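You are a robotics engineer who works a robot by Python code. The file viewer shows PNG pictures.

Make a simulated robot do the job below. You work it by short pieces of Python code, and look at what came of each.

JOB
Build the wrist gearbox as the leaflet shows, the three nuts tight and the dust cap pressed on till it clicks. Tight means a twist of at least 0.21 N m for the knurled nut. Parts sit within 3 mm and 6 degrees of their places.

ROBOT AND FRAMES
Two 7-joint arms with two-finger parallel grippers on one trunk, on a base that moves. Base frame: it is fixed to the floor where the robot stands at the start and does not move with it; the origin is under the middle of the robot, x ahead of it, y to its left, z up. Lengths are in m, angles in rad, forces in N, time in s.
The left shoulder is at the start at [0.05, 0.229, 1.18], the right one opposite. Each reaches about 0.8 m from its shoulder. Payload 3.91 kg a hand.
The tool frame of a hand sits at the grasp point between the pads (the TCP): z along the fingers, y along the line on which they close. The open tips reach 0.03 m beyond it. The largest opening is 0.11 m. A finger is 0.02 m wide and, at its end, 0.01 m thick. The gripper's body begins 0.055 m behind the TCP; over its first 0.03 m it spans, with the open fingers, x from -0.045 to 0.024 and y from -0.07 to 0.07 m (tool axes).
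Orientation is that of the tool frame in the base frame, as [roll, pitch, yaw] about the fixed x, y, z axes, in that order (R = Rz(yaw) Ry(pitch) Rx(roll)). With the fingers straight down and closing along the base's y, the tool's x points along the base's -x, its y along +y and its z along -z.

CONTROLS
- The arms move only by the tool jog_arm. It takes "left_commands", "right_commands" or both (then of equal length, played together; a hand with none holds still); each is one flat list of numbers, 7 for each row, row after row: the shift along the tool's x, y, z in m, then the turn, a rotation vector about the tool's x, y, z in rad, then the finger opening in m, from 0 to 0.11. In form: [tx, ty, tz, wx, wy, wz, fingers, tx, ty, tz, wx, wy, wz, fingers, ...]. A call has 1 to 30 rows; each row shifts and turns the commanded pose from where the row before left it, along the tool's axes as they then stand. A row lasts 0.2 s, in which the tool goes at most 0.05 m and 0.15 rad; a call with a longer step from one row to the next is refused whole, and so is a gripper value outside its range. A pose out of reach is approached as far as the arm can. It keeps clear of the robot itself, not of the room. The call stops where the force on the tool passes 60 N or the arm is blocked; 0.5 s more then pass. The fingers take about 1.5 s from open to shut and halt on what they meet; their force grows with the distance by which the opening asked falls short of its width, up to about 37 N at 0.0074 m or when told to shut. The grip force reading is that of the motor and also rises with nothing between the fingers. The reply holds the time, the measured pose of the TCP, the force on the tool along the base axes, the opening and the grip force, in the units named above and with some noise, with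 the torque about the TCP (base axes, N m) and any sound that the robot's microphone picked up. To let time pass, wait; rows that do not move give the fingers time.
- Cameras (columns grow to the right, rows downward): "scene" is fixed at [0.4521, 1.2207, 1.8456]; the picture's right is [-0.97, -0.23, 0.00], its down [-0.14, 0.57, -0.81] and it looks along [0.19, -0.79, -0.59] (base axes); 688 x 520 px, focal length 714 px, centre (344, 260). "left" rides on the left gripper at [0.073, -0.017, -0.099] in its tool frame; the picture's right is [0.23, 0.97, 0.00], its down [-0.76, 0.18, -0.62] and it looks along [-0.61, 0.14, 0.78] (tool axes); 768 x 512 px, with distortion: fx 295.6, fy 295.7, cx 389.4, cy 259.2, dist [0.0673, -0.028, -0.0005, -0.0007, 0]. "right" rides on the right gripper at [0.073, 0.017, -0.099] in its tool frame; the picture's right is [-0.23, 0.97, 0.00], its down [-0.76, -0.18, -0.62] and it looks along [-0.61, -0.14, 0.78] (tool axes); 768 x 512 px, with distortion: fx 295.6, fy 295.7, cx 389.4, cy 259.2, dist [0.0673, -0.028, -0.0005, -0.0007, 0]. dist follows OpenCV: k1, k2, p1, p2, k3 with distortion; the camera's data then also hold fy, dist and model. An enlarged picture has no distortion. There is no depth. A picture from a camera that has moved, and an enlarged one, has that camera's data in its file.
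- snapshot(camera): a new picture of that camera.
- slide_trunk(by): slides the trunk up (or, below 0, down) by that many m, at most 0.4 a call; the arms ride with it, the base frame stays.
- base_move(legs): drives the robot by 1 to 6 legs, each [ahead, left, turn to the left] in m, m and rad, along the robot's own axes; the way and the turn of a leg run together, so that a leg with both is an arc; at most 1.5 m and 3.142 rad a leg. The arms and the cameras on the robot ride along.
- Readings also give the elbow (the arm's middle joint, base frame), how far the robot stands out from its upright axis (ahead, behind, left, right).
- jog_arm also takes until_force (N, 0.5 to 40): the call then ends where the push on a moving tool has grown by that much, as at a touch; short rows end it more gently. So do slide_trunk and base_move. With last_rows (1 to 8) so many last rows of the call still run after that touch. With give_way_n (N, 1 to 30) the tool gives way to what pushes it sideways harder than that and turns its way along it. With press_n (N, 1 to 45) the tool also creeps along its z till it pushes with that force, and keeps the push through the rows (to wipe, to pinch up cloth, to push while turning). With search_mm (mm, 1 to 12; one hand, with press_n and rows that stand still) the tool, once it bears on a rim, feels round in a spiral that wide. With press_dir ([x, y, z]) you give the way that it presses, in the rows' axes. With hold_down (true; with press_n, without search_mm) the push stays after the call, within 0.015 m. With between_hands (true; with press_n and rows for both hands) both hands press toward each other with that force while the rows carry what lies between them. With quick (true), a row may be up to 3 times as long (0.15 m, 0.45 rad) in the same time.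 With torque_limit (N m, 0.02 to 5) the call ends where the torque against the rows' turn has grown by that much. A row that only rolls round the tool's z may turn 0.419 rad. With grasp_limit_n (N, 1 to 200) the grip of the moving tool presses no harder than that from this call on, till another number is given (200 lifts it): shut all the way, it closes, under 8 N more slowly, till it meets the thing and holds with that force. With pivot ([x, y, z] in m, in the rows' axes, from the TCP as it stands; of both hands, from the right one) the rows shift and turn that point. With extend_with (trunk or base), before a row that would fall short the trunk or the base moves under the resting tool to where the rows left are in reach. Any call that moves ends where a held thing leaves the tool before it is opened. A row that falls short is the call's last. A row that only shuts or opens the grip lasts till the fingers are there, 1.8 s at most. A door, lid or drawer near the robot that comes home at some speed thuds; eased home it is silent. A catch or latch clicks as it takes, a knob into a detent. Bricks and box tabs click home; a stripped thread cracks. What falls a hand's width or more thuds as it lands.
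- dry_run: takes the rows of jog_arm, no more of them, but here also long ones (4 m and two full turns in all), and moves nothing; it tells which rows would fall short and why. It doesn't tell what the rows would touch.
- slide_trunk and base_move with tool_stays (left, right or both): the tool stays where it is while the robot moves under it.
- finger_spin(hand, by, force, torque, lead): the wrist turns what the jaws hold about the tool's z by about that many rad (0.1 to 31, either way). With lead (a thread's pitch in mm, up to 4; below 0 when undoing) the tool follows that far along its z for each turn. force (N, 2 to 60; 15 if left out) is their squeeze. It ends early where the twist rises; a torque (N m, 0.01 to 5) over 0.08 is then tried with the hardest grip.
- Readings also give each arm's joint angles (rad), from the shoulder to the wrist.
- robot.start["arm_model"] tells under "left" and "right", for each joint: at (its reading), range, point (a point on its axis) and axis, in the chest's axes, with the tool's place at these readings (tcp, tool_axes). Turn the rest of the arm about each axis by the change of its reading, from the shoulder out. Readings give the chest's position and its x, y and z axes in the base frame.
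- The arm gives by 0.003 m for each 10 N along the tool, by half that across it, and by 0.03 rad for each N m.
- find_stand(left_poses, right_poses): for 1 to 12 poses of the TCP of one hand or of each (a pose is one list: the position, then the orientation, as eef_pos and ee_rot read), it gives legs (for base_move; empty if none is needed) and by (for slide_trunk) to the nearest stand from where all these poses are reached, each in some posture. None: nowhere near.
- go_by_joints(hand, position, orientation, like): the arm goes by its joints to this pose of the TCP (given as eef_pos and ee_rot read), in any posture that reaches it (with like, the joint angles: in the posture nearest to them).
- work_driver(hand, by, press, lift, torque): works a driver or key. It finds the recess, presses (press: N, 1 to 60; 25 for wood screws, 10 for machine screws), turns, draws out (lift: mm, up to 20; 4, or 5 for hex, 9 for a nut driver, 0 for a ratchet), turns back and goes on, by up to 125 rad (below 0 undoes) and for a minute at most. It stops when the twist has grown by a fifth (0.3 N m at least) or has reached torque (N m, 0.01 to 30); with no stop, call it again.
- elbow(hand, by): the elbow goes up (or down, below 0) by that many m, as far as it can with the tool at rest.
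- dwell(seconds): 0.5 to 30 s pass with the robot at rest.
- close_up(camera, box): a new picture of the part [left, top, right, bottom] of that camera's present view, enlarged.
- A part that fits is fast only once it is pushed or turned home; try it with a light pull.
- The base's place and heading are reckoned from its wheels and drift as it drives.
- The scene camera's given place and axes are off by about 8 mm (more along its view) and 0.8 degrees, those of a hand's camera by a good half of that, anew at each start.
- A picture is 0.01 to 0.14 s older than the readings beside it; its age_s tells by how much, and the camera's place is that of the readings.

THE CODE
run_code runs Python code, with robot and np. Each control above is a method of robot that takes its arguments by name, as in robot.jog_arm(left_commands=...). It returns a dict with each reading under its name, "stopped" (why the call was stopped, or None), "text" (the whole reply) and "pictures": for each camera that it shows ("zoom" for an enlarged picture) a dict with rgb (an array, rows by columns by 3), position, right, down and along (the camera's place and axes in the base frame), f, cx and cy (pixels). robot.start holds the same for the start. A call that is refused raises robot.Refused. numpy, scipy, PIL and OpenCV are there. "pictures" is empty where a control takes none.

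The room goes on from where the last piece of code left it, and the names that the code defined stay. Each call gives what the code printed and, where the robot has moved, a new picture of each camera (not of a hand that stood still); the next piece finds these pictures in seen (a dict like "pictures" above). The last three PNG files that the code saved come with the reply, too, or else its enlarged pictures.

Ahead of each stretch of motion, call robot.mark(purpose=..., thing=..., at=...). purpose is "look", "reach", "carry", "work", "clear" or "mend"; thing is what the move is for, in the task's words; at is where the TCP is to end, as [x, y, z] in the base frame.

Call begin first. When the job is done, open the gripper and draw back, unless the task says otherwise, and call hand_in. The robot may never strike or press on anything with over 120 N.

Request:
begin()

```text
The code runs in /workdir/runs/start0.
clock: 0.0
left_eef_pos: [0.4713, 0.3413, 1.1484]
left_ee_rot: [-3.141, 0.001, -3.139]
left_contact_force: [0.6, 0.6, 0.4]
left_wrist_torque: [0.0, 0.0, 0.02]
left_gripper_width: 0.1099
left_finger_force: 0.1
left_joint angles: [1.691, 0.979, -1.232, 1.55, -1.506, 2.011, -2.543]
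left_elbow: [0.2361, 0.4783, 1.2085]
right_eef_pos: [0.3424, -0.0816, 1.2131]
right_ee_rot: [-3.141, 0.001, 3.142]
right_contact_force: [-0.1, 0.3, -0.5]
right_wrist_torque: [0.02, -0.01, 0.01]
right_gripper_width: 0.11
right_finger_force: 0.1
right_joint angles: [1.885, 0.471, -1.169, 1.862, 2.032, -1.983, 1.546]
right_elbow: [0.3187, -0.355, 1.2759]
trunk travel left (down, up): [-0.4, 0.103]
robot x, y, heading: [-0.0006, -0.0057, 0.0]
stands out: [0.519, 0.295, 0.543, 0.419]
chest position: [0.0009, -0.0004, 1.18]
chest axes: [[1.0, 0.0, 0.0], [0.0, 1.0, 0.0], [0.0, 0.0, 1.0]]
at 0 s; pictures: scene, right, left
```

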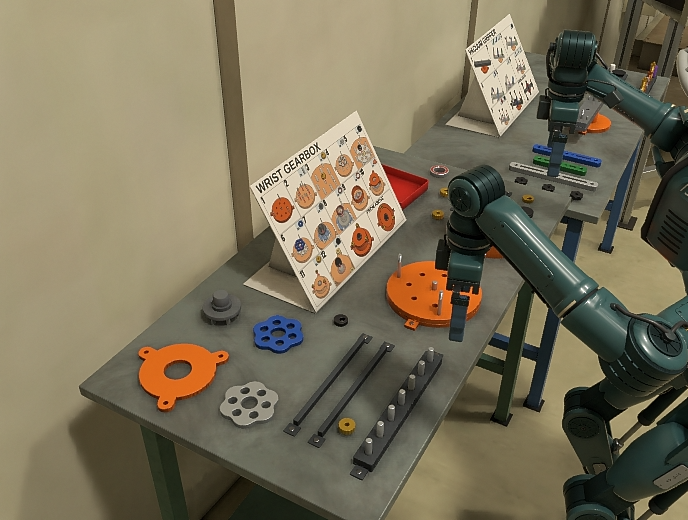

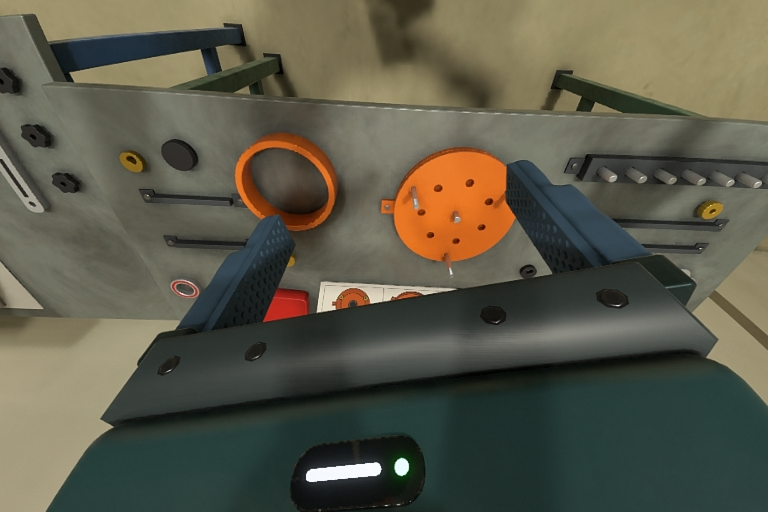

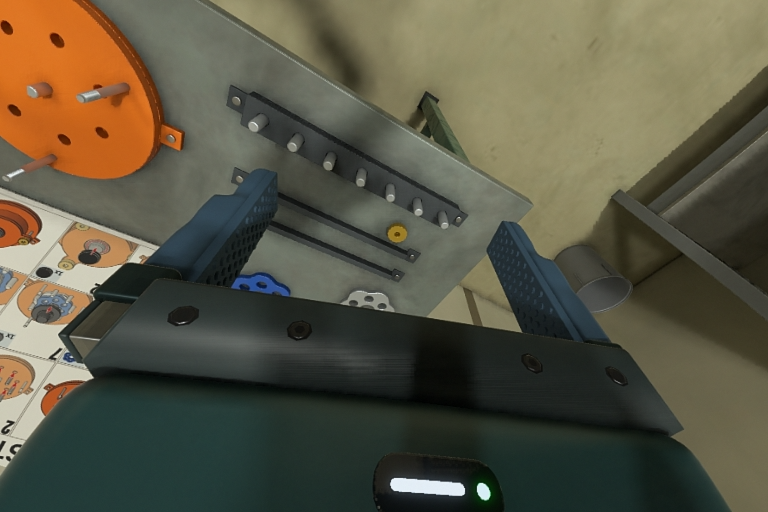

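```python
from PIL import Image
import cv2
print(robot.start.keys())
for k,v in robot.start['pictures'].items():
    print(k,{a:(b if a!='rgb' else b.shape) for a,b in v.items()})
r=robot.close_up(camera="scene", box=[240,100,420,320])
print(r['text'])
z=r['pictures']['zoom']; print({a:(b if a!='rgb' else b.shape) for a,b in z.items()})
```

```text
dict_keys(['stopped', 'text', 'clock', 'left_eef_pos', 'left_ee_rot', 'left_contact_force', 'left_wrist_torque', 'left_gripper_width', 'left_finger_force', 'left_joint angles', 'left_elbow', 'right_eef_pos', 'right_ee_rot', 'right_contact_force', 'right_wrist_torque', 'right_gripper_width', 'right_finger_force', 'right_joint angles', 'right_elbow', 'trunk travel left (down, up)', 'robot x, y, heading', 'stands out', 'chest position', 'chest axes', 'pictures', 'arm_model'])
scene {'position': array([0.4521, 1.2207, 1.8456]), 'right': array([-0.9724, -0.2333,  0.    ]), 'down': array([-0.1366,  0.5694, -0.8107]), 'along': array([ 0.1891, -0.7883, -0.5855]), 'f': 714.3, 'cx': 344.0, 'cy': 260.0, 'age_s': 0.086, 'rgb': (520, 688, 3)}
right {'position': array([ 0.27  , -0.0662,  1.3127]), 'right': array([2.279e-01, 9.737e-01, 5.000e-04]), 'down': array([ 0.7614, -0.1785,  0.6233]), 'along': array([ 0.6069, -0.1417, -0.782 ]), 'f': 295.6, 'cx': 389.4, 'cy': 259.2, 'fy': 295.7, 'dist': array([ 0.0673, -0.028 , -0.0005, -0.0007,  0.    ]), 'model': 'radial', 'age_s': 0.036, 'rgb': (512, 768, 3)}
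left {'position': array([0.398 , 0.321 , 1.2483]), 'right': array([-2.292e-01,  9.734e-01, -1.000e-04]), 'down': array([0.7617, 0.1795, 0.6226]), 'along': array([ 0.606 ,  0.1426, -0.7825]), 'f': 295.6, 'cx': 389.4, 'cy': 259.2, 'fy': 295.7, 'dist': array([ 0.0673, -0.028 , -0.0005, -0.0007,  0.    ]), 'model': 'radial', 'age_s': 0.028, 'rgb': (512, 768, 3)}
2.36 times; it has an f, cx and cy of its own
{'position': array([0.4521, 1.2207, 1.8456]), 'right': array([-0.9724, -0.2333,  0.    ]), 'down': array([-0.1366,  0.5694, -0.8107]), 'along': array([ 0.1891, -0.7883, -0.5855]), 'f': 1688.4, 'cx': 377.1, 'cy': 378.2, 'age_s': 0.086, 'rgb': (520, 688, 3)}
at 0 s; pictures: 002_zoom.png
```

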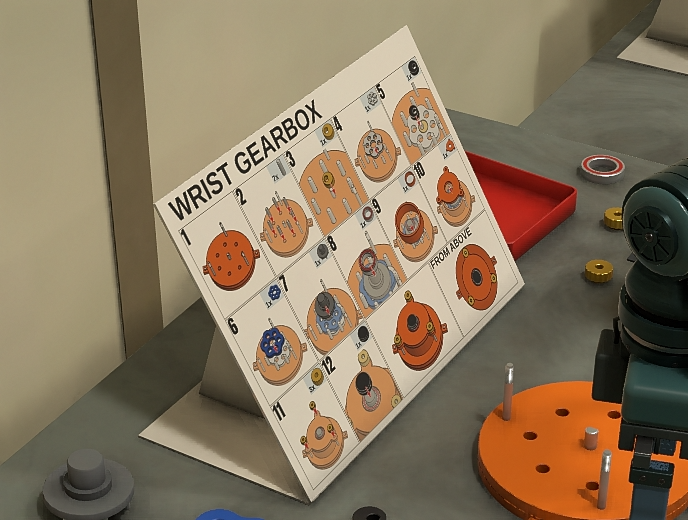

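```python
def zoom(cam,box):
    return robot.close_up(camera=cam, box=[float(b) for b in box])['pictures']['zoom']
def mosaic(cam,box,S=6,tile=(114,86)):
    # composite (pinhole coordinates)
    base=robot.start['pictures'][cam]
    x0,y0,x1,y1=box
    W=int((x1-x0)*S);H=int((y1-y0)*S)
    out=np.zeros((H,W,3),np.float32); wt=np.zeros((H,W,1),np.float32)
    xs=np.arange(x0,x1,tile[0]-10); ys=np.arange(y0,y1,tile[1]-10)
    for x in xs:
        for y in ys:
            xx=min(x,688-tile[0]); yy=min(y,520-tile[1])
            z=zoom(cam,[xx,yy,xx+tile[0],yy+tile[1]])
            s=z['f']/base['f']
            # zoom px u -> base px (u-cx)/s+base cx
            k=S/s
            M=np.array([[k,0,(-z['cx']/s+base['cx']-x0)*S],[0,k,(-z['cy']/s+base['cy']-y0)*S]])
            im=cv2.warpAffine(z['rgb'].astype(np.float32),M,(W,H))
            m=cv2.warpAffine(np.ones(z['rgb'].shape[:2],np.float32),M,(W,H))[...,None]
            out+=im; wt+=m
    return (out/np.maximum(wt,1e-3)).clip(0,255).astype(np.uint8)
M=mosaic('scene',[245,105,415,320])
Image.fromarray(M).save('leaf_m.png')
print(M.shape)
```

```text
(1290, 1020, 3)
at 0 s; pictures: leaf_m.png
```

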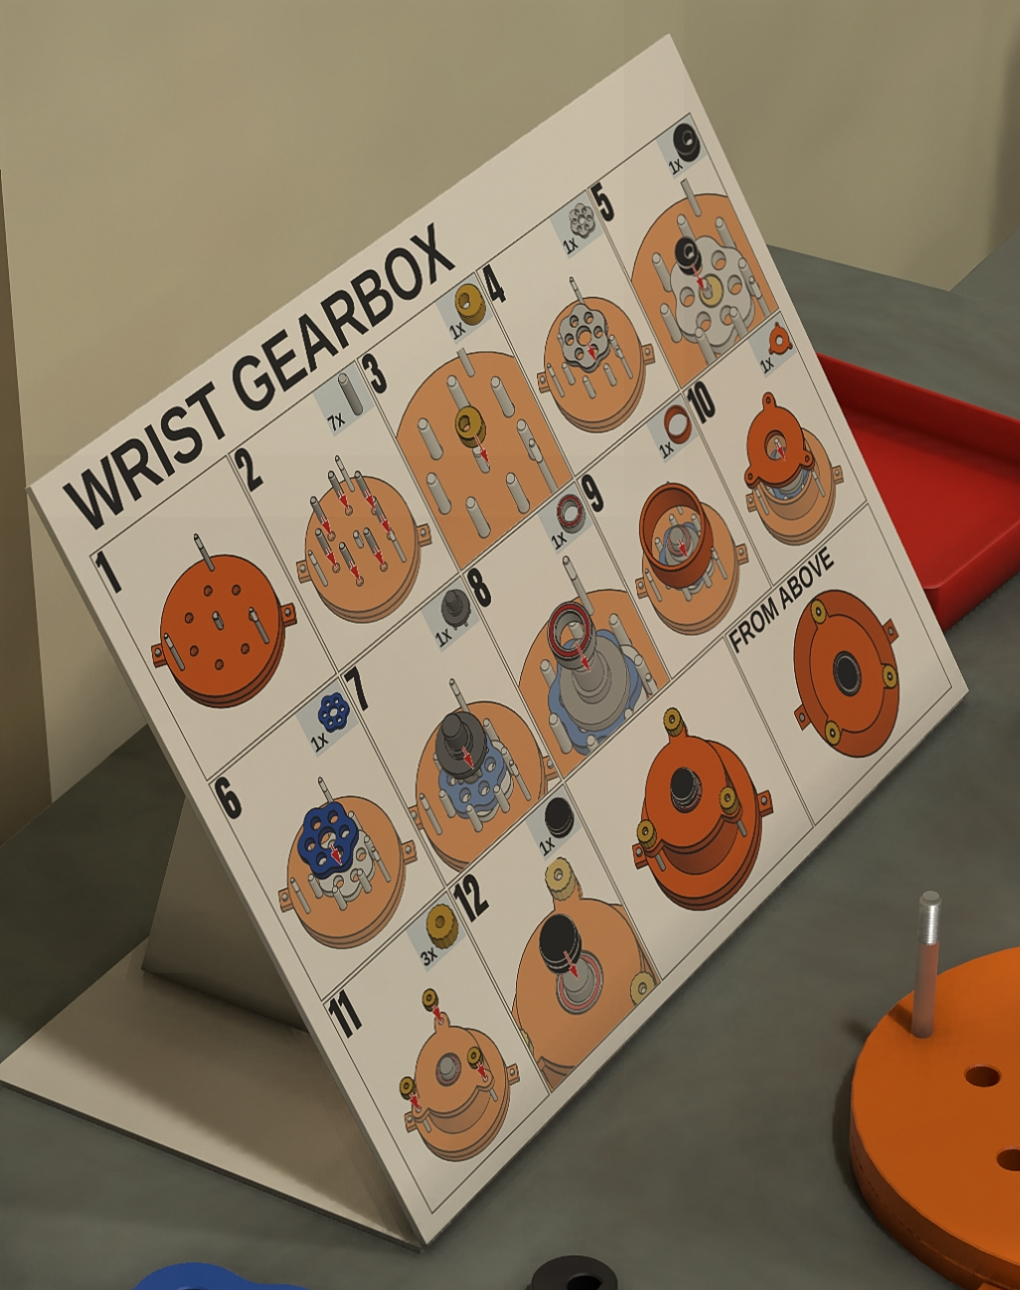

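```python
src=np.float32([[28,488],[669,34],[968,692],[428,1245]])
W,H=2000,1500
Hm=cv2.getPerspectiveTransform(src,np.float32([[0,0],[W,0],[W,H],[0,H]]))
Lf=cv2.warpPerspective(M,Hm,(W,H),flags=cv2.INTER_CUBIC)
Image.fromarray(Lf).save('leaf_r.png')
M2=mosaic('scene',[125,280,455,490],S=5)
Image.fromarray(M2).save('parts_l.png')
M3=mosaic('scene',[370,150,560,340],S=6)
Image.fromarray(M3).save('parts_r.png')
```

```text
at 0 s; pictures: leaf_r.png, parts_l.png, parts_r.png
```

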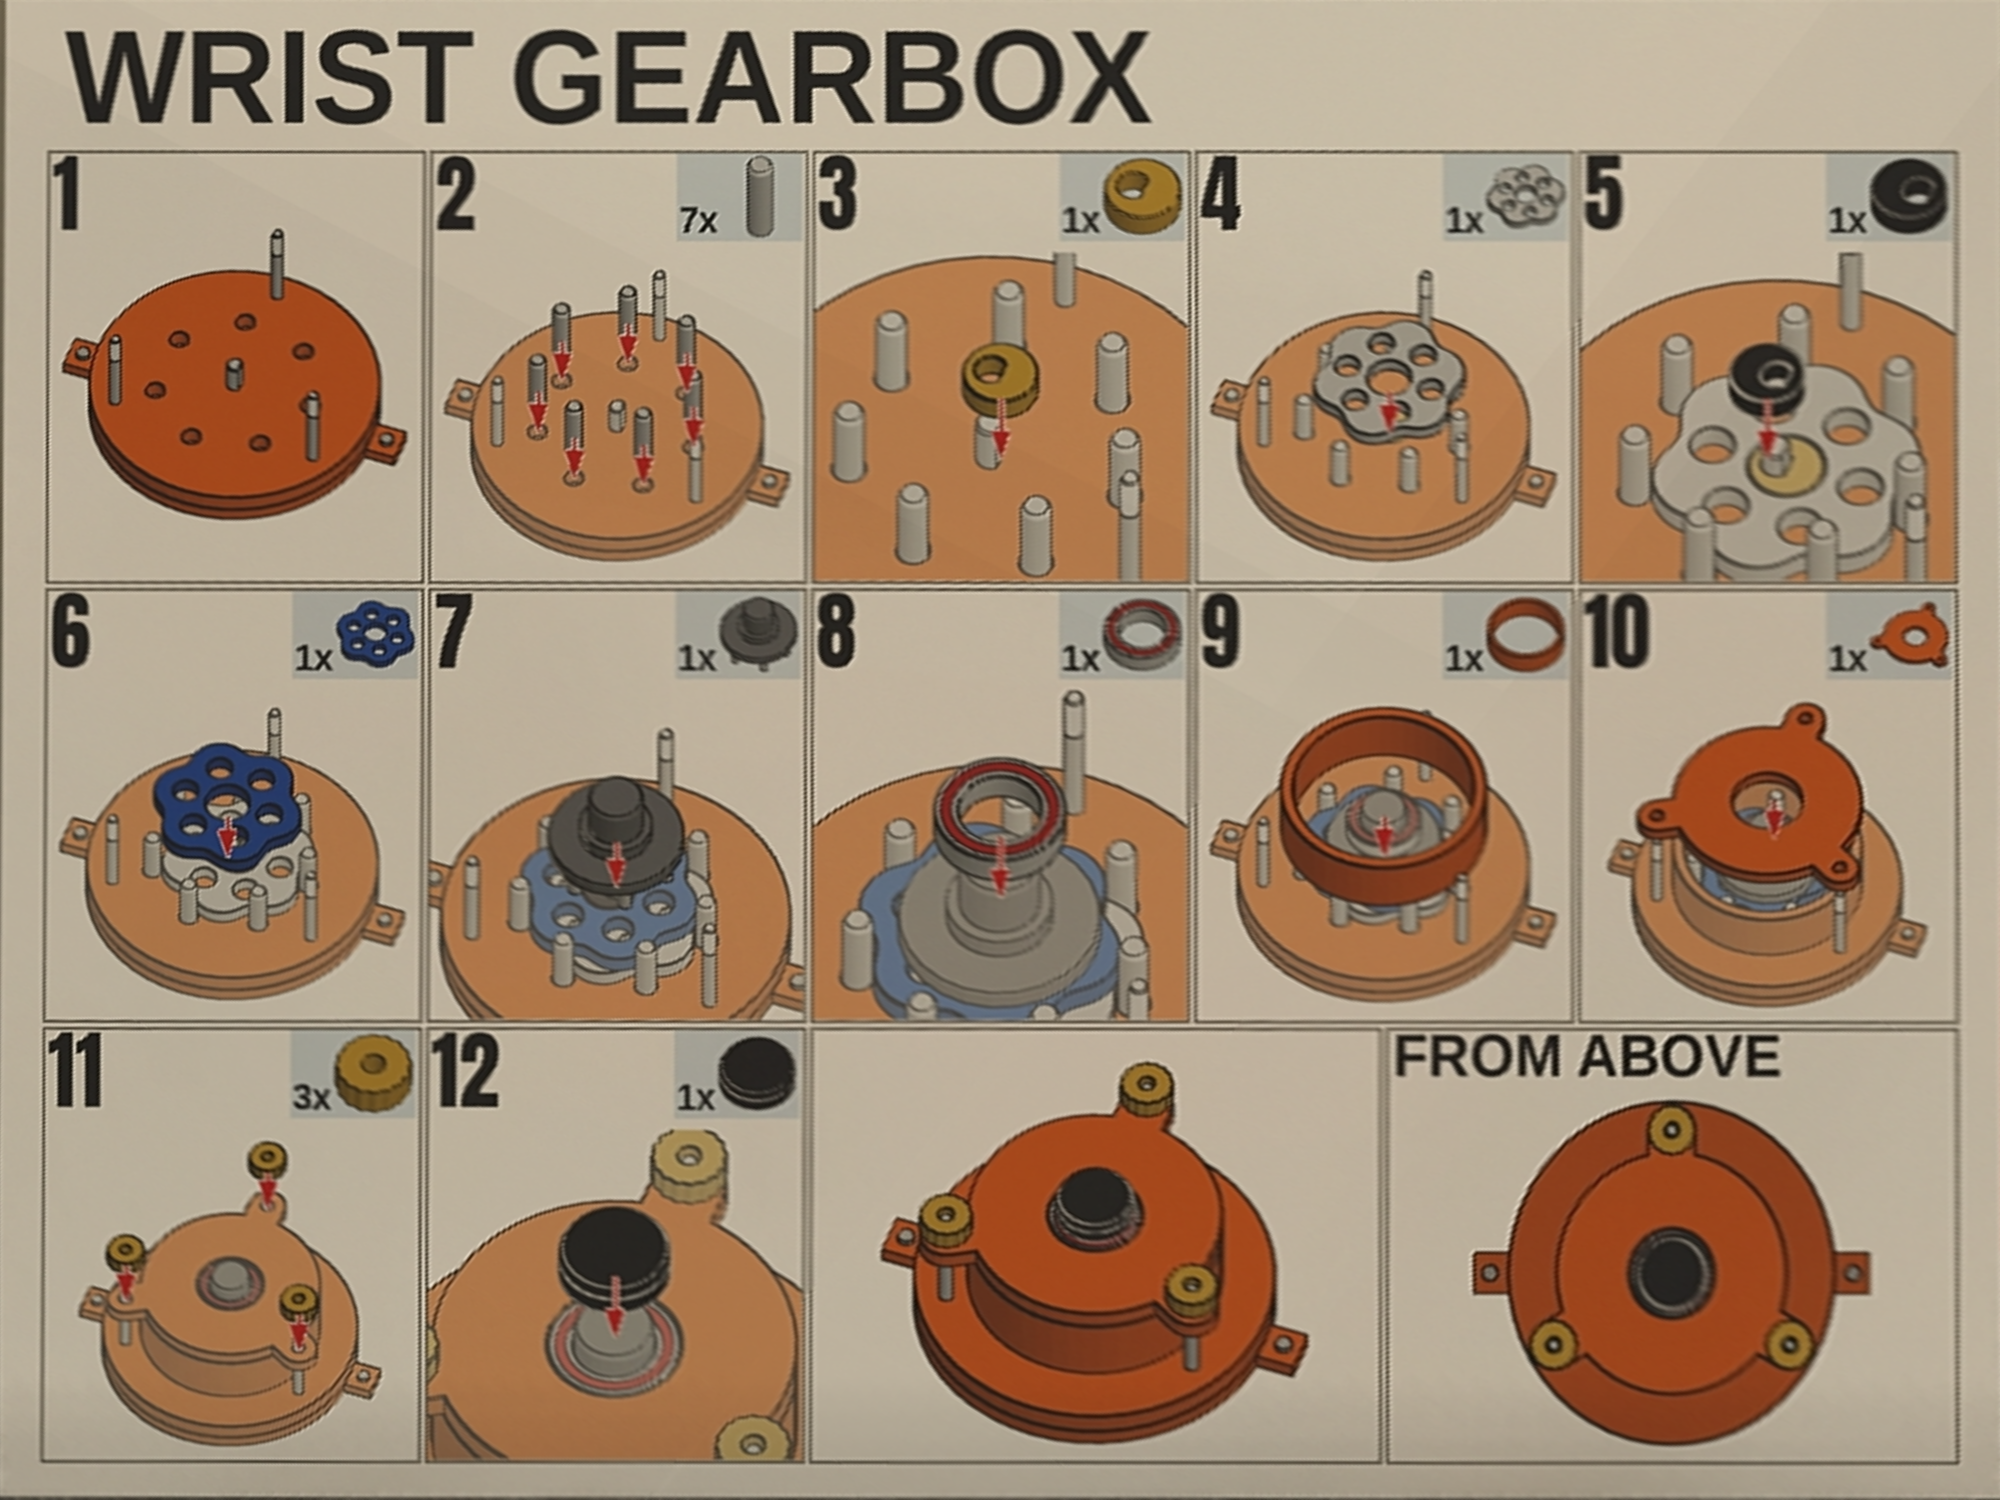

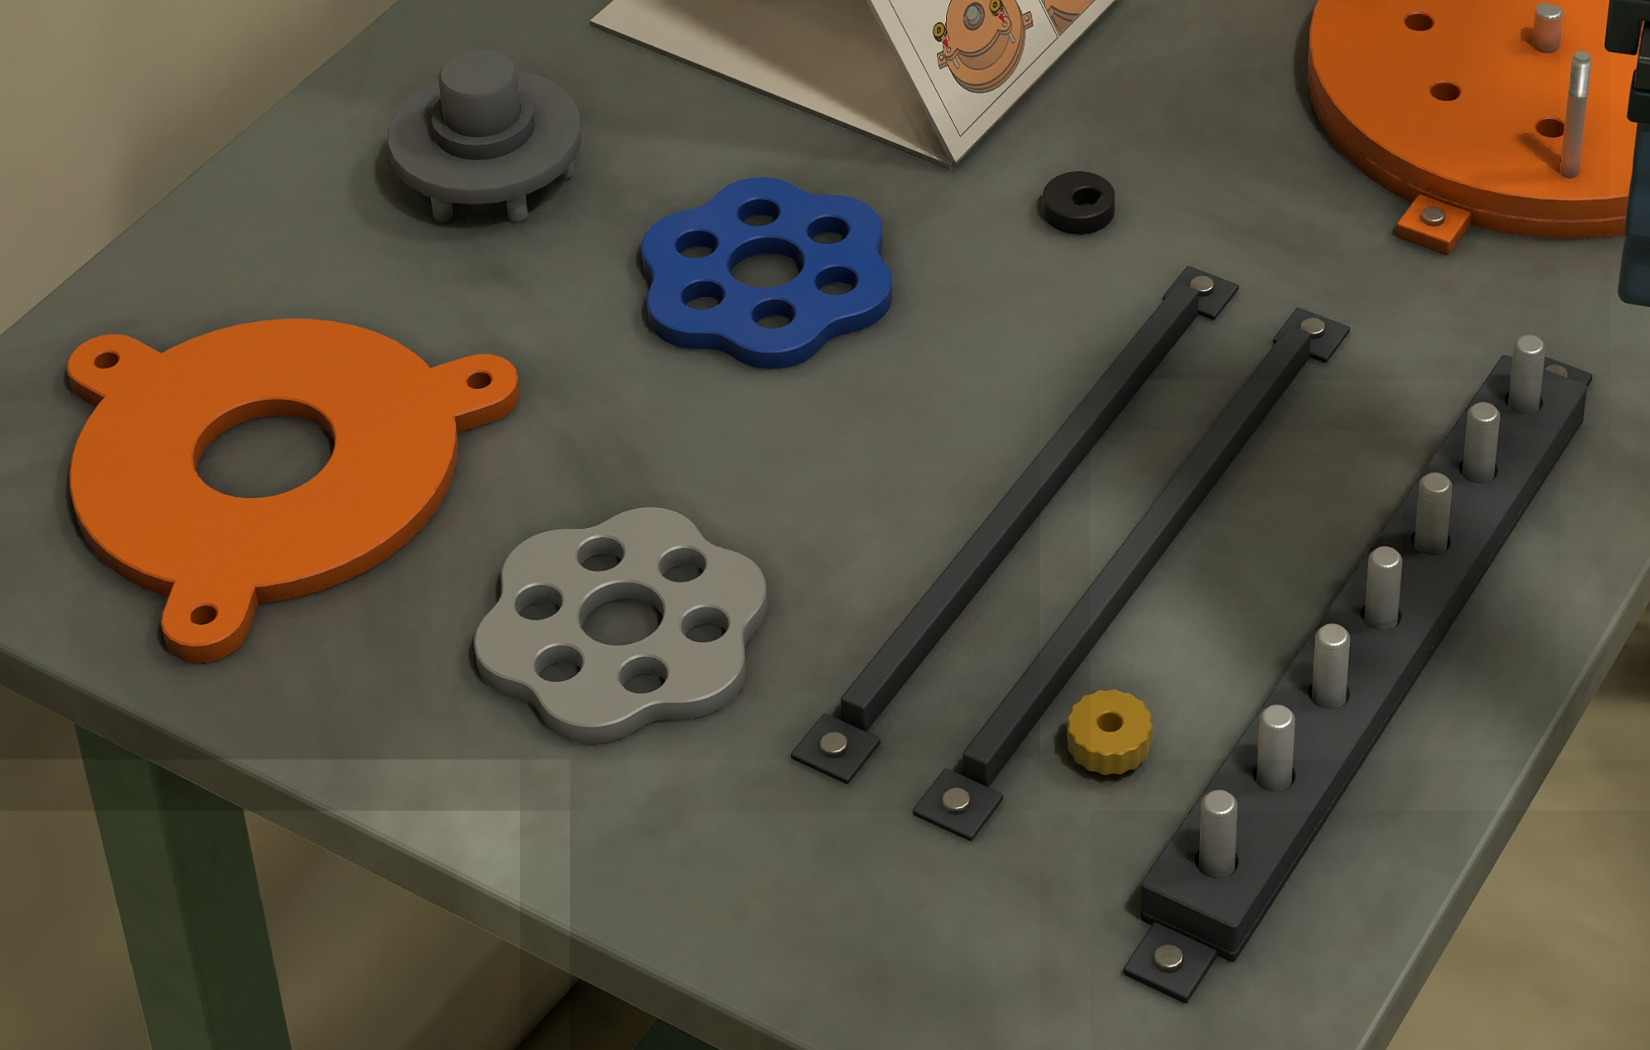

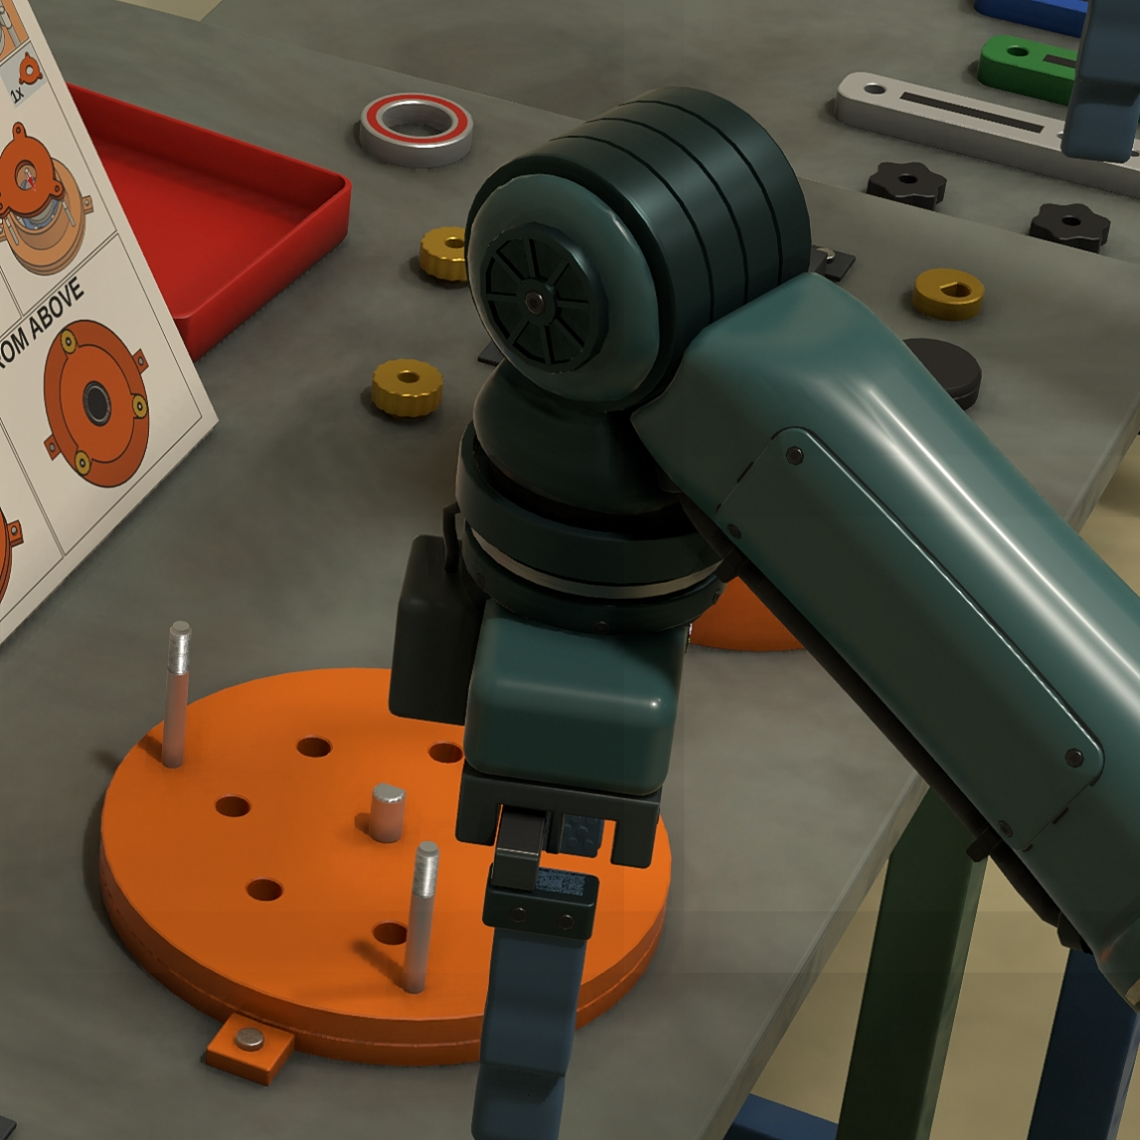

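```python
Image.fromarray(Lf[140:600,800:2000]).resize((1800,690),Image.LANCZOS).save('a.png')
z1=zoom('right',[375,135,535,295])
z2=zoom('right',[110,110,350,310])
print({a:(b if a!='rgb' else b.shape) for a,b in z1.items()})
Image.fromarray(z1['rgb']).resize((1536,1024),Image.LANCZOS).save('b.png')
Image.fromarray(z2['rgb']).resize((1536,1024),Image.LANCZOS).save('c.png')
import json
print(json.dumps(robot.start['arm_model'],default=lambda x:x.tolist()))
```

```text
{'position': array([ 0.27  , -0.0662,  1.3127]), 'right': array([2.279e-01, 9.737e-01, 5.000e-04]), 'down': array([ 0.7614, -0.1785,  0.6233]), 'along': array([ 0.6069, -0.1417, -0.782 ]), 'f': 955.0, 'cx': 175.1, 'cy': 396.5, 'age_s': 0.036, 'rgb': (512, 768, 3)}
{"left": {"at": [1.69175, 0.97913, -1.23255, 1.5495, -1.50587, 2.00992, -2.54364], "range": [[-1.15192, 2.96706], [-0.40143, 2.56563], [-2.56563, 2.56563], [0.03491, 2.51327], [-2.86234, 2.86234], [-2.00713, 2.00713], [-3.00197, 3.00197]], "point": [[0.05, 0.1646, 0.0], [0.05, 0.229, 0.0], [0.1015, 0.3062, 0.0063], [0.2364, 0.4758, 0.0293], [0.319, 0.4438, 0.0713], [0.4718, 0.3401, 0.1581], [0.4718, 0.3401, 0.1031]], "axis": [[0.0, -1.0, 0.0], [-0.1207, 0.0, 0.9927], [-0.5537, -0.83, -0.0673], [0.3873, -0.1851, -0.9032], [-0.7488, 0.5084, -0.4253], [0.5619, 0.8272, -0.0004], [0.0001, 0.0004, 1.0]], "slides": [false, false, false, false, false, false, false], "tcp": [0.4718, 0.34, -0.0319], "tool_axes": [[-1.0, -0.0013, 0.0001], [-0.0013, 1.0, -0.0004], [-0.0001, -0.0004, -1.0]]}, "right": {"at": [1.88426, 0.47141, -1.16972, 1.86244, 2.03104, -1.98234, 1.54706], "range": [[-1.15192, 2.96706], [-0.40143, 2.56563], [-2.56563, 2.56563], [0.03491, 2.51327], [-2.86234, 2.86234], [-2.00713, 2.00713], [-3.00197, 3.00197]], "point": [[0.05, -0.1646, 0.0],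 [0.05, -0.229, 0.0], [0.1288, -0.2712, 0.0256], [0.3183, -0.3534, 0.0952], [0.3382, -0.2694, 0.1417], [0.3427, -0.0825, 0.2234], [0.3427, -0.0825, 0.1684]], "axis": [[0.0, -1.0, 0.0], [0.3084, 0.0, -0.9513], [0.8475, -0.4542, 0.2747], [-0.4526, -0.3478, 0.8211], [0.0219, 0.9162, 0.4002], [0.9997, -0.0239, 0.0], [0.0, 0.0001, -1.0]], "slides": [false, false, false, false, false, false, false], "tcp": [0.3427, -0.0825, 0.0334], "tool_axes": [[-1.0, 0.0002, 0.0], [0.0002, 1.0, 0.0001], [0.0, 0.0001, -1.0]]}}
at 0 s; pictures: a.png, b.png, c.png
```

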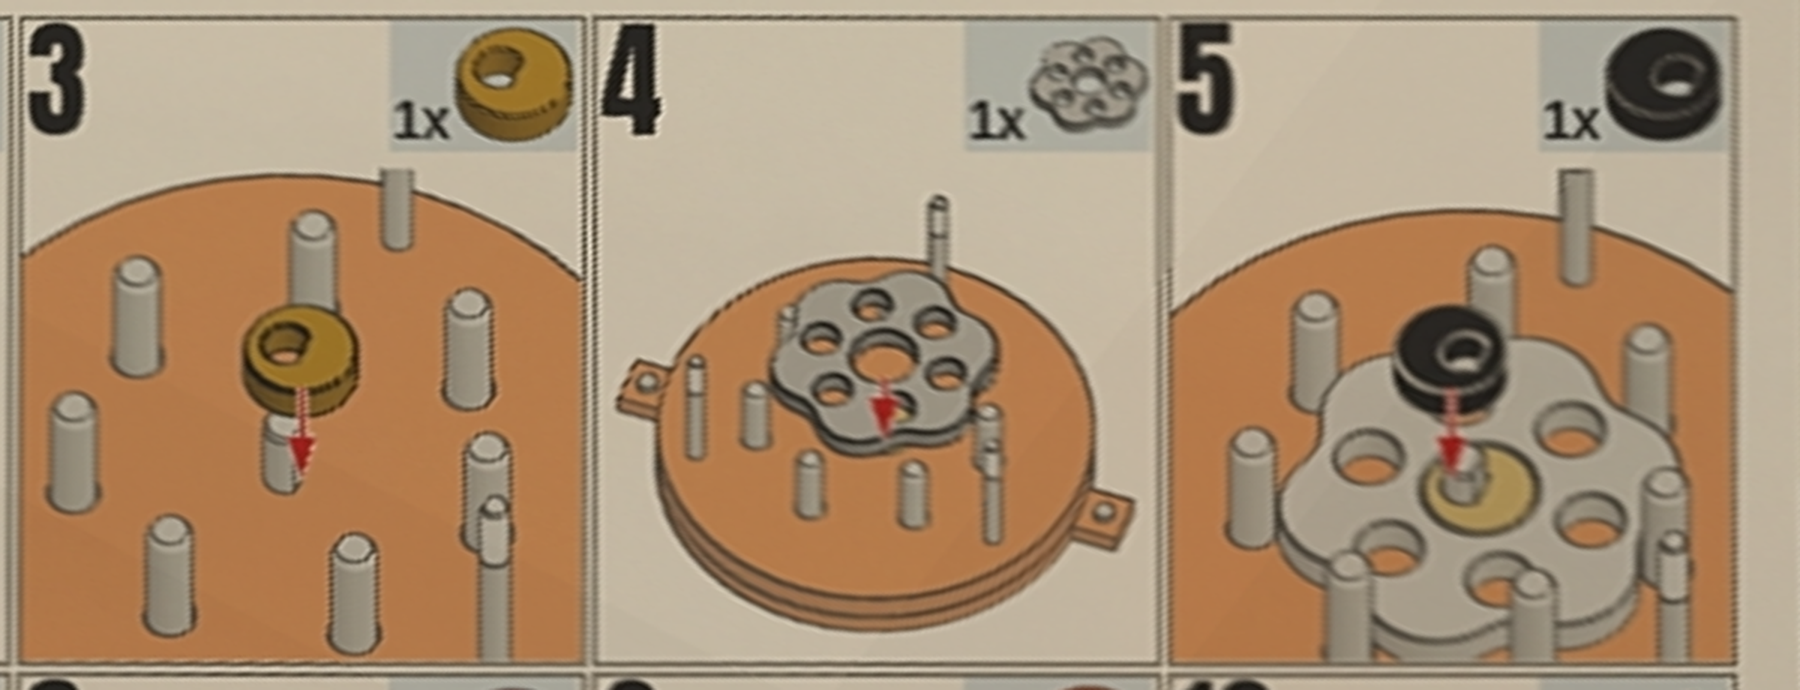

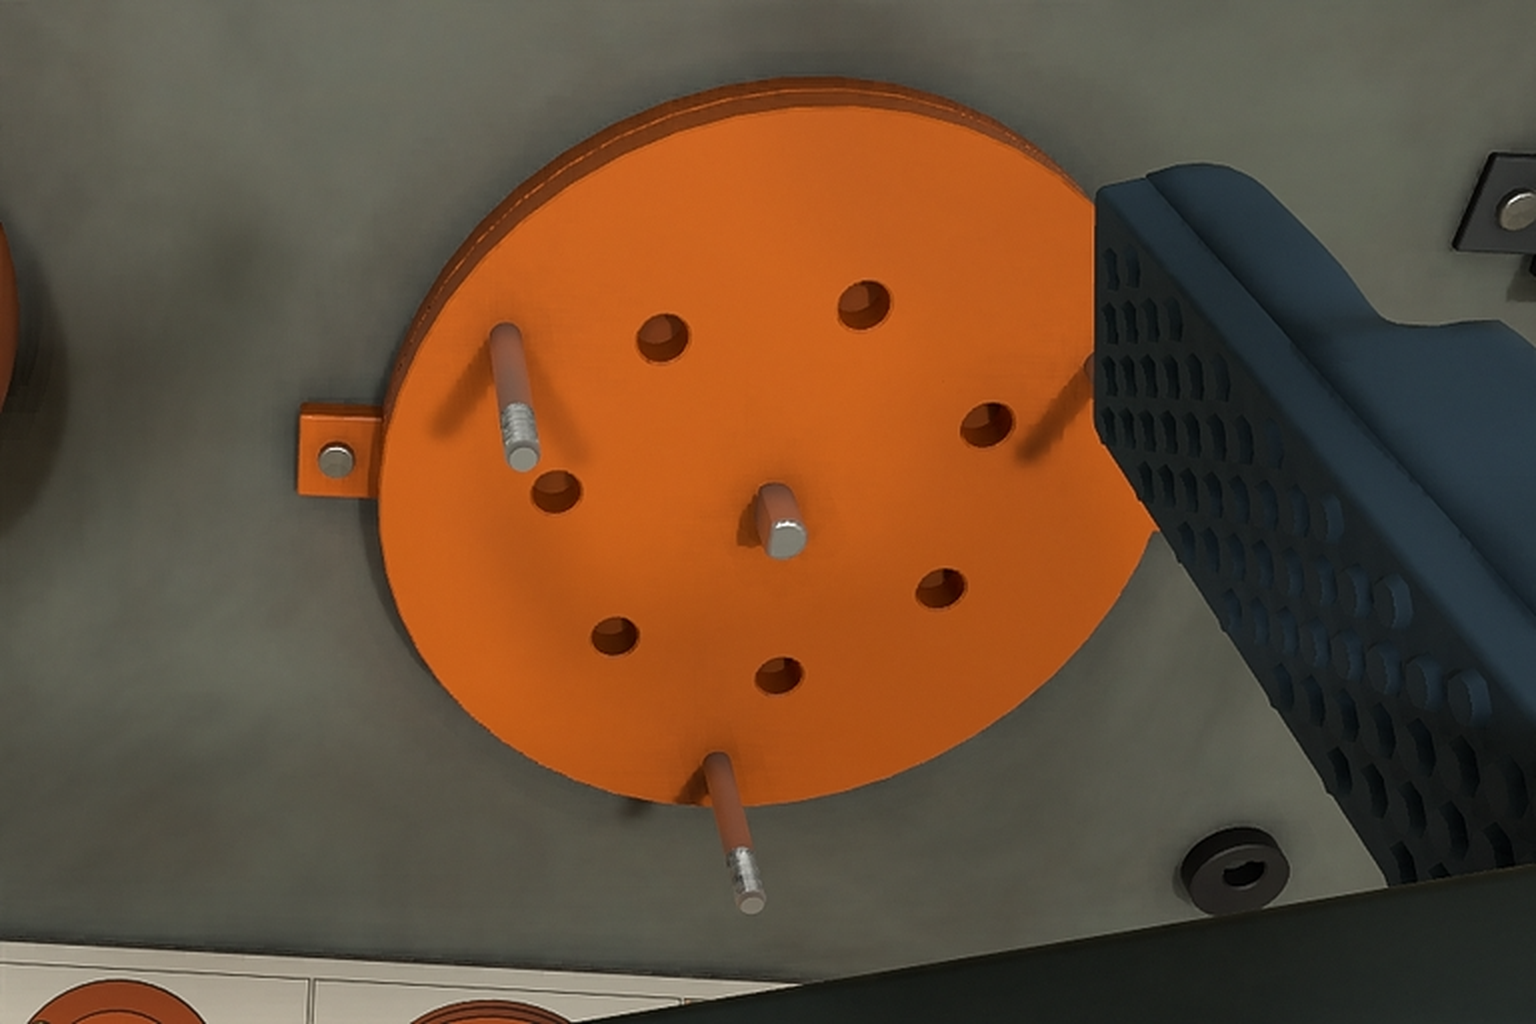

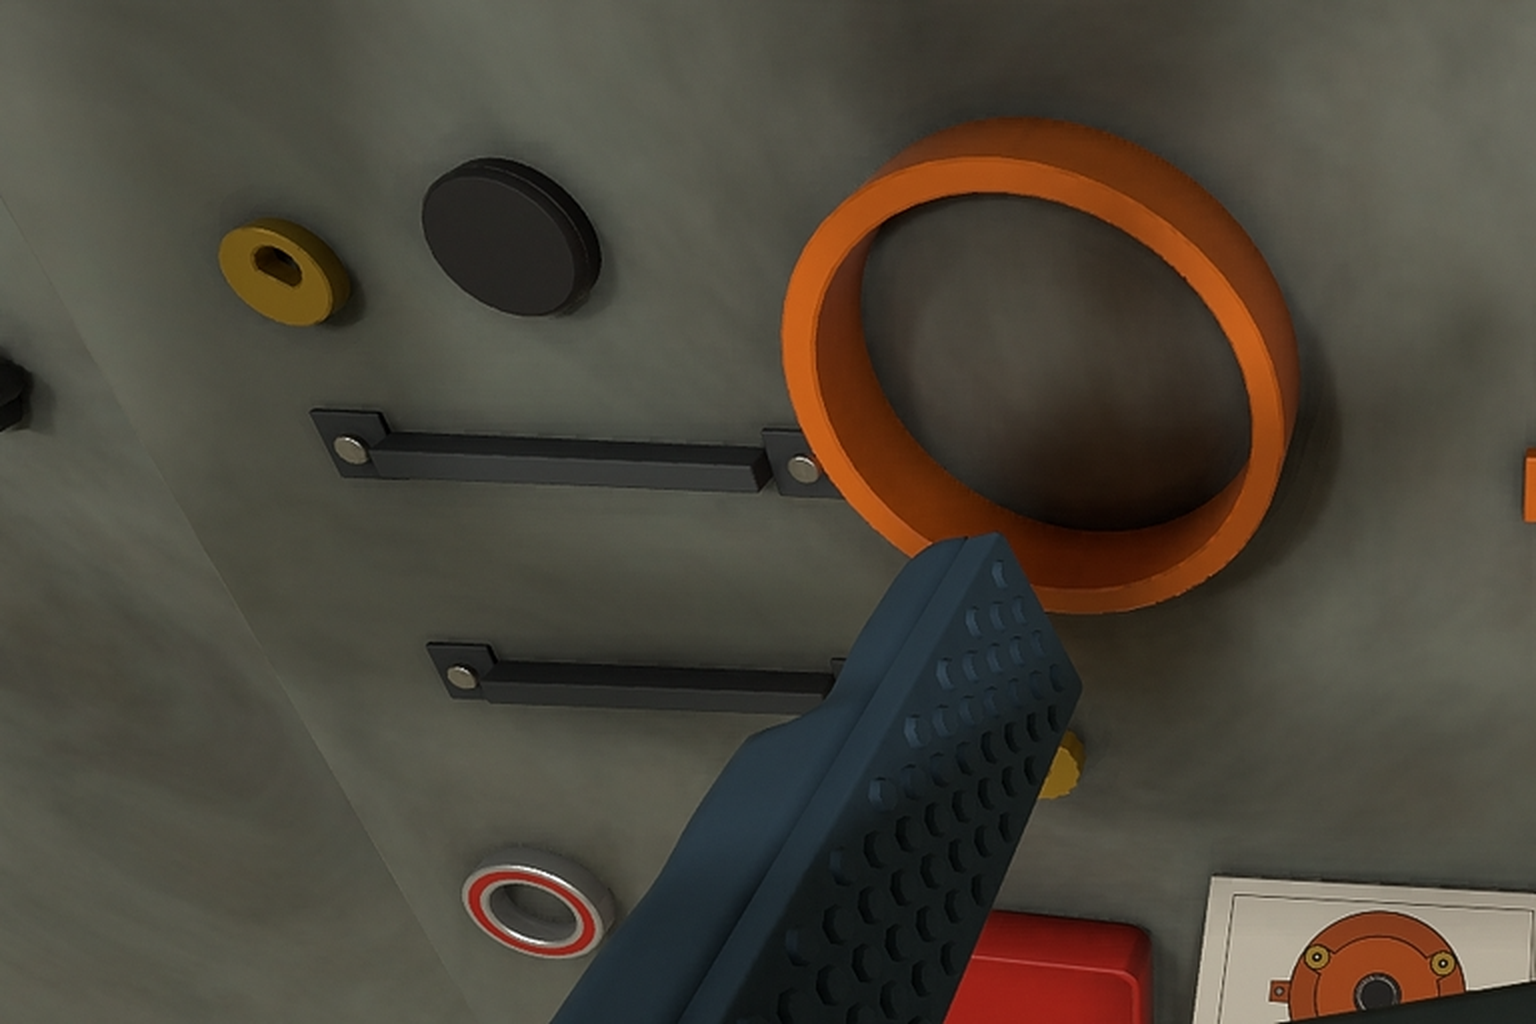

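```python
from scipy.spatial.transform import Rotation as Rot
from scipy.optimize import least_squares
np.set_printoptions(precision=4,suppress=True,linewidth=160)
def camR(p): return np.array([p['right'],p['down'],p['along']]).T
def ray(p,u,v):
    if 'dist' in p and p['dist'] is not None:
        K=np.array([[p['f'],0,p['cx']],[0,p.get('fy',p['f']),p['cy']],[0,0,1]])
        n=cv2.undistortPointsIter(np.array([[[u,v]]],np.float64),K,np.array(p['dist']),None,None,(3,100,1e-9))[0,0]
    else: n=[(u-p['cx'])/p['f'],(v-p['cy'])/p['f']]
    d=camR(p)@np.array([n[0],n[1],1.]); return np.array(p['position']),d/np.linalg.norm(d)
def onz(p,u,v,z):
    o,d=ray(p,u,v); return o+d*(z-o[2])/d[2]
def proj(p,X):
    X=np.atleast_2d(X); c=(X-p['position'])@camR(p); x=c[:,0]/c[:,2]; y=c[:,1]/c[:,2]
    if 'dist' in p and p['dist'] is not None:
        k1,k2,p1,p2,k3=p['dist']; r2=x*x+y*y; s=1+k1*r2+k2*r2*r2+k3*r2**3
        x,y=x*s+2*p1*x*y+p2*(r2+2*x*x), y*s+p1*(r2+2*y*y)+2*p2*x*y
    return np.stack([p['f']*x+p['cx'],p.get('fy',p['f'])*y+p['cy']],1)
def tri(rays):
    A=np.zeros((3,3));b=np.zeros(3)
    for o,d in rays:
        P=np.eye(3)-np.outer(d,d);A+=P;b+=P@o
    X=np.linalg.solve(A,b); return X,[float(np.linalg.norm(np.cross(X-o,d))) for o,d in rays]
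S0=robot.start['pictures']
sc=S0['scene']
def scM3(u,v): return ray(sc,370+u/6,150+v/6)
def scM2(u,v): return ray(sc,125+u/5,280+v/5)
def rz1(u,v): return ray(z1,u/2,v/2)
print('hole',tri([scM3(232,806),rz1(779,675)]))
print('hole',tri([scM3(264,889),rz1(940,588)]))
print('hole',tri([scM3(314,746),rz1(615,636)]))
print('shaft',tri([scM3(388,793),rz1(786,541)]))
print('stud far',tri([scM3(180,626),rz1(751,902)]))
print('blackcam',tri([scM2(1078,196),rz1(1237,877)]))
print('rivet',tri([scM2(1557,372),rz1(1518,208)]))
zl=zoom('left',[0,0,240,200]); zl2=zoom('left',[220,70,480,250])
Image.fromarray(zl['rgb']).resize((1536,1024),Image.LANCZOS).save('a.png')
Image.fromarray(zl2['rgb']).resize((1536,1024),Image.LANCZOS).save('b.png')
```

```text
hole (array([ 0.5999, -0.021 ,  0.8779]), [0.005120562008695302, 0.005120562008695364])
hole (array([0.5808, 0.024 , 0.878 ]), [0.00500655093450458, 0.005006550934504674])
hole (array([ 0.5759, -0.0637,  0.8785]), [0.005047973514539634, 0.005047973514539736])
shaft (array([ 0.5435, -0.0174,  0.8975]), [0.004589338866287995, 0.004589338866287987])
stud far (array([ 0.6259, -0.0416,  0.9396]), [0.005414013458925854, 0.005414013458926013])
blackcam (array([0.7214, 0.1132, 0.8638]), [0.005622272312148394, 0.0056222723121482935])
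rivet (array([0.5122, 0.1687, 0.8626]), [0.004433945666902483, 0.004433945666902753])
at 0 s; pictures: a.png, b.png
```

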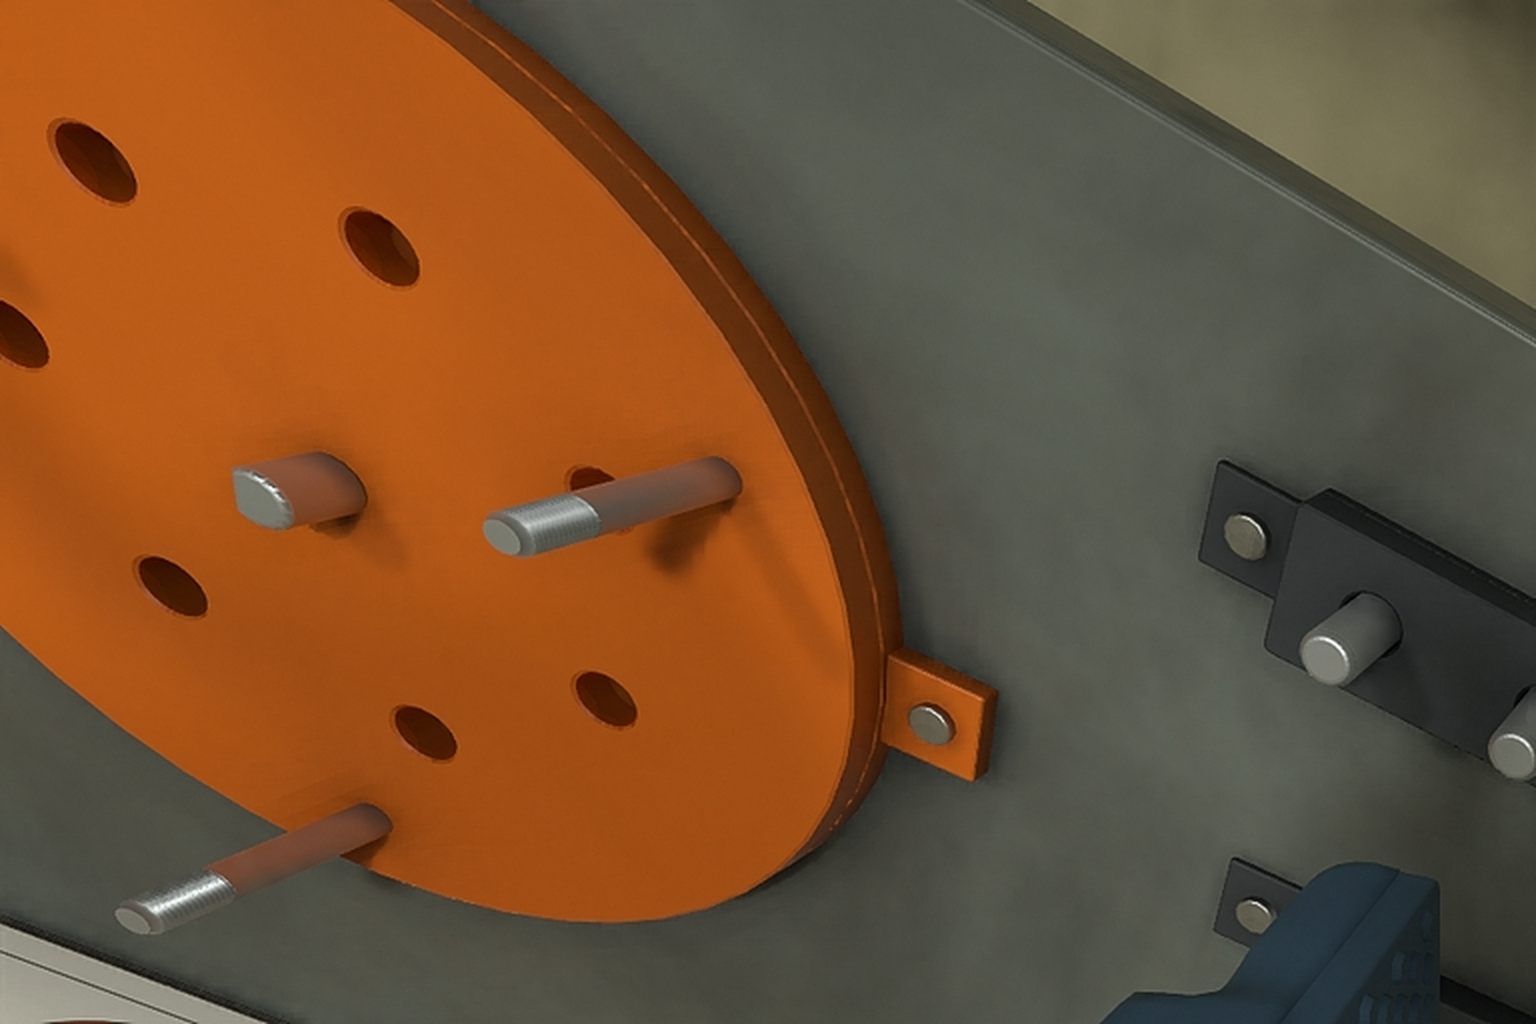

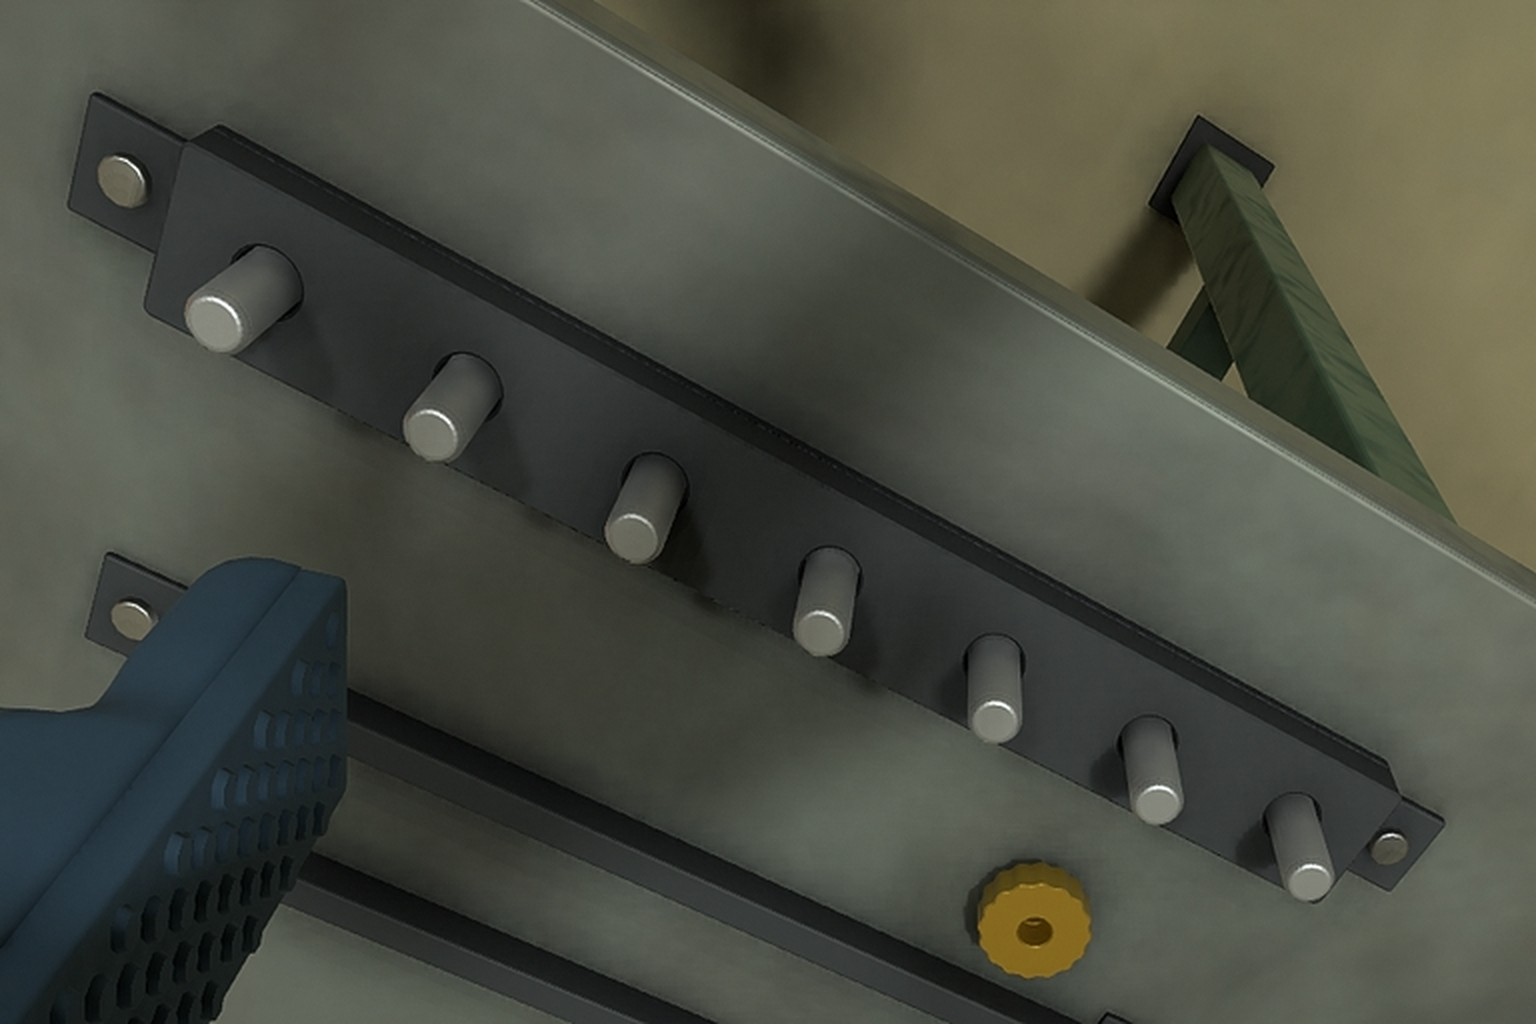

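```python
for i in range(4):
    r=robot.snapshot(camera='left')
    p=r['pictures']['left']; print(p['position'],p['along'],{k:r[k] for k in r if k.startswith('left_e') or k=='clock'})
print(r.keys()); print(r['text'])
z3=zoom('right',[520,130,768,295])
zl3=zoom('left',[220,190,440,336])
Image.fromarray(z3['rgb']).resize((1536,1024),Image.LANCZOS).save('a.png')
Image.fromarray(zl3['rgb']).resize((1536,1024),Image.LANCZOS).save('b.png')
```

```text
[0.398  0.321  1.2483] [ 0.606   0.1426 -0.7825] {}
[0.398  0.321  1.2483] [ 0.606   0.1426 -0.7825] {}
[0.398  0.321  1.2483] [ 0.606   0.1426 -0.7825] {}
[0.398  0.321  1.2483] [ 0.606   0.1426 -0.7825] {}
dict_keys(['stopped', 'text', 'taken', 'pictures'])
taken
at 0 s; pictures: a.png, b.png
```

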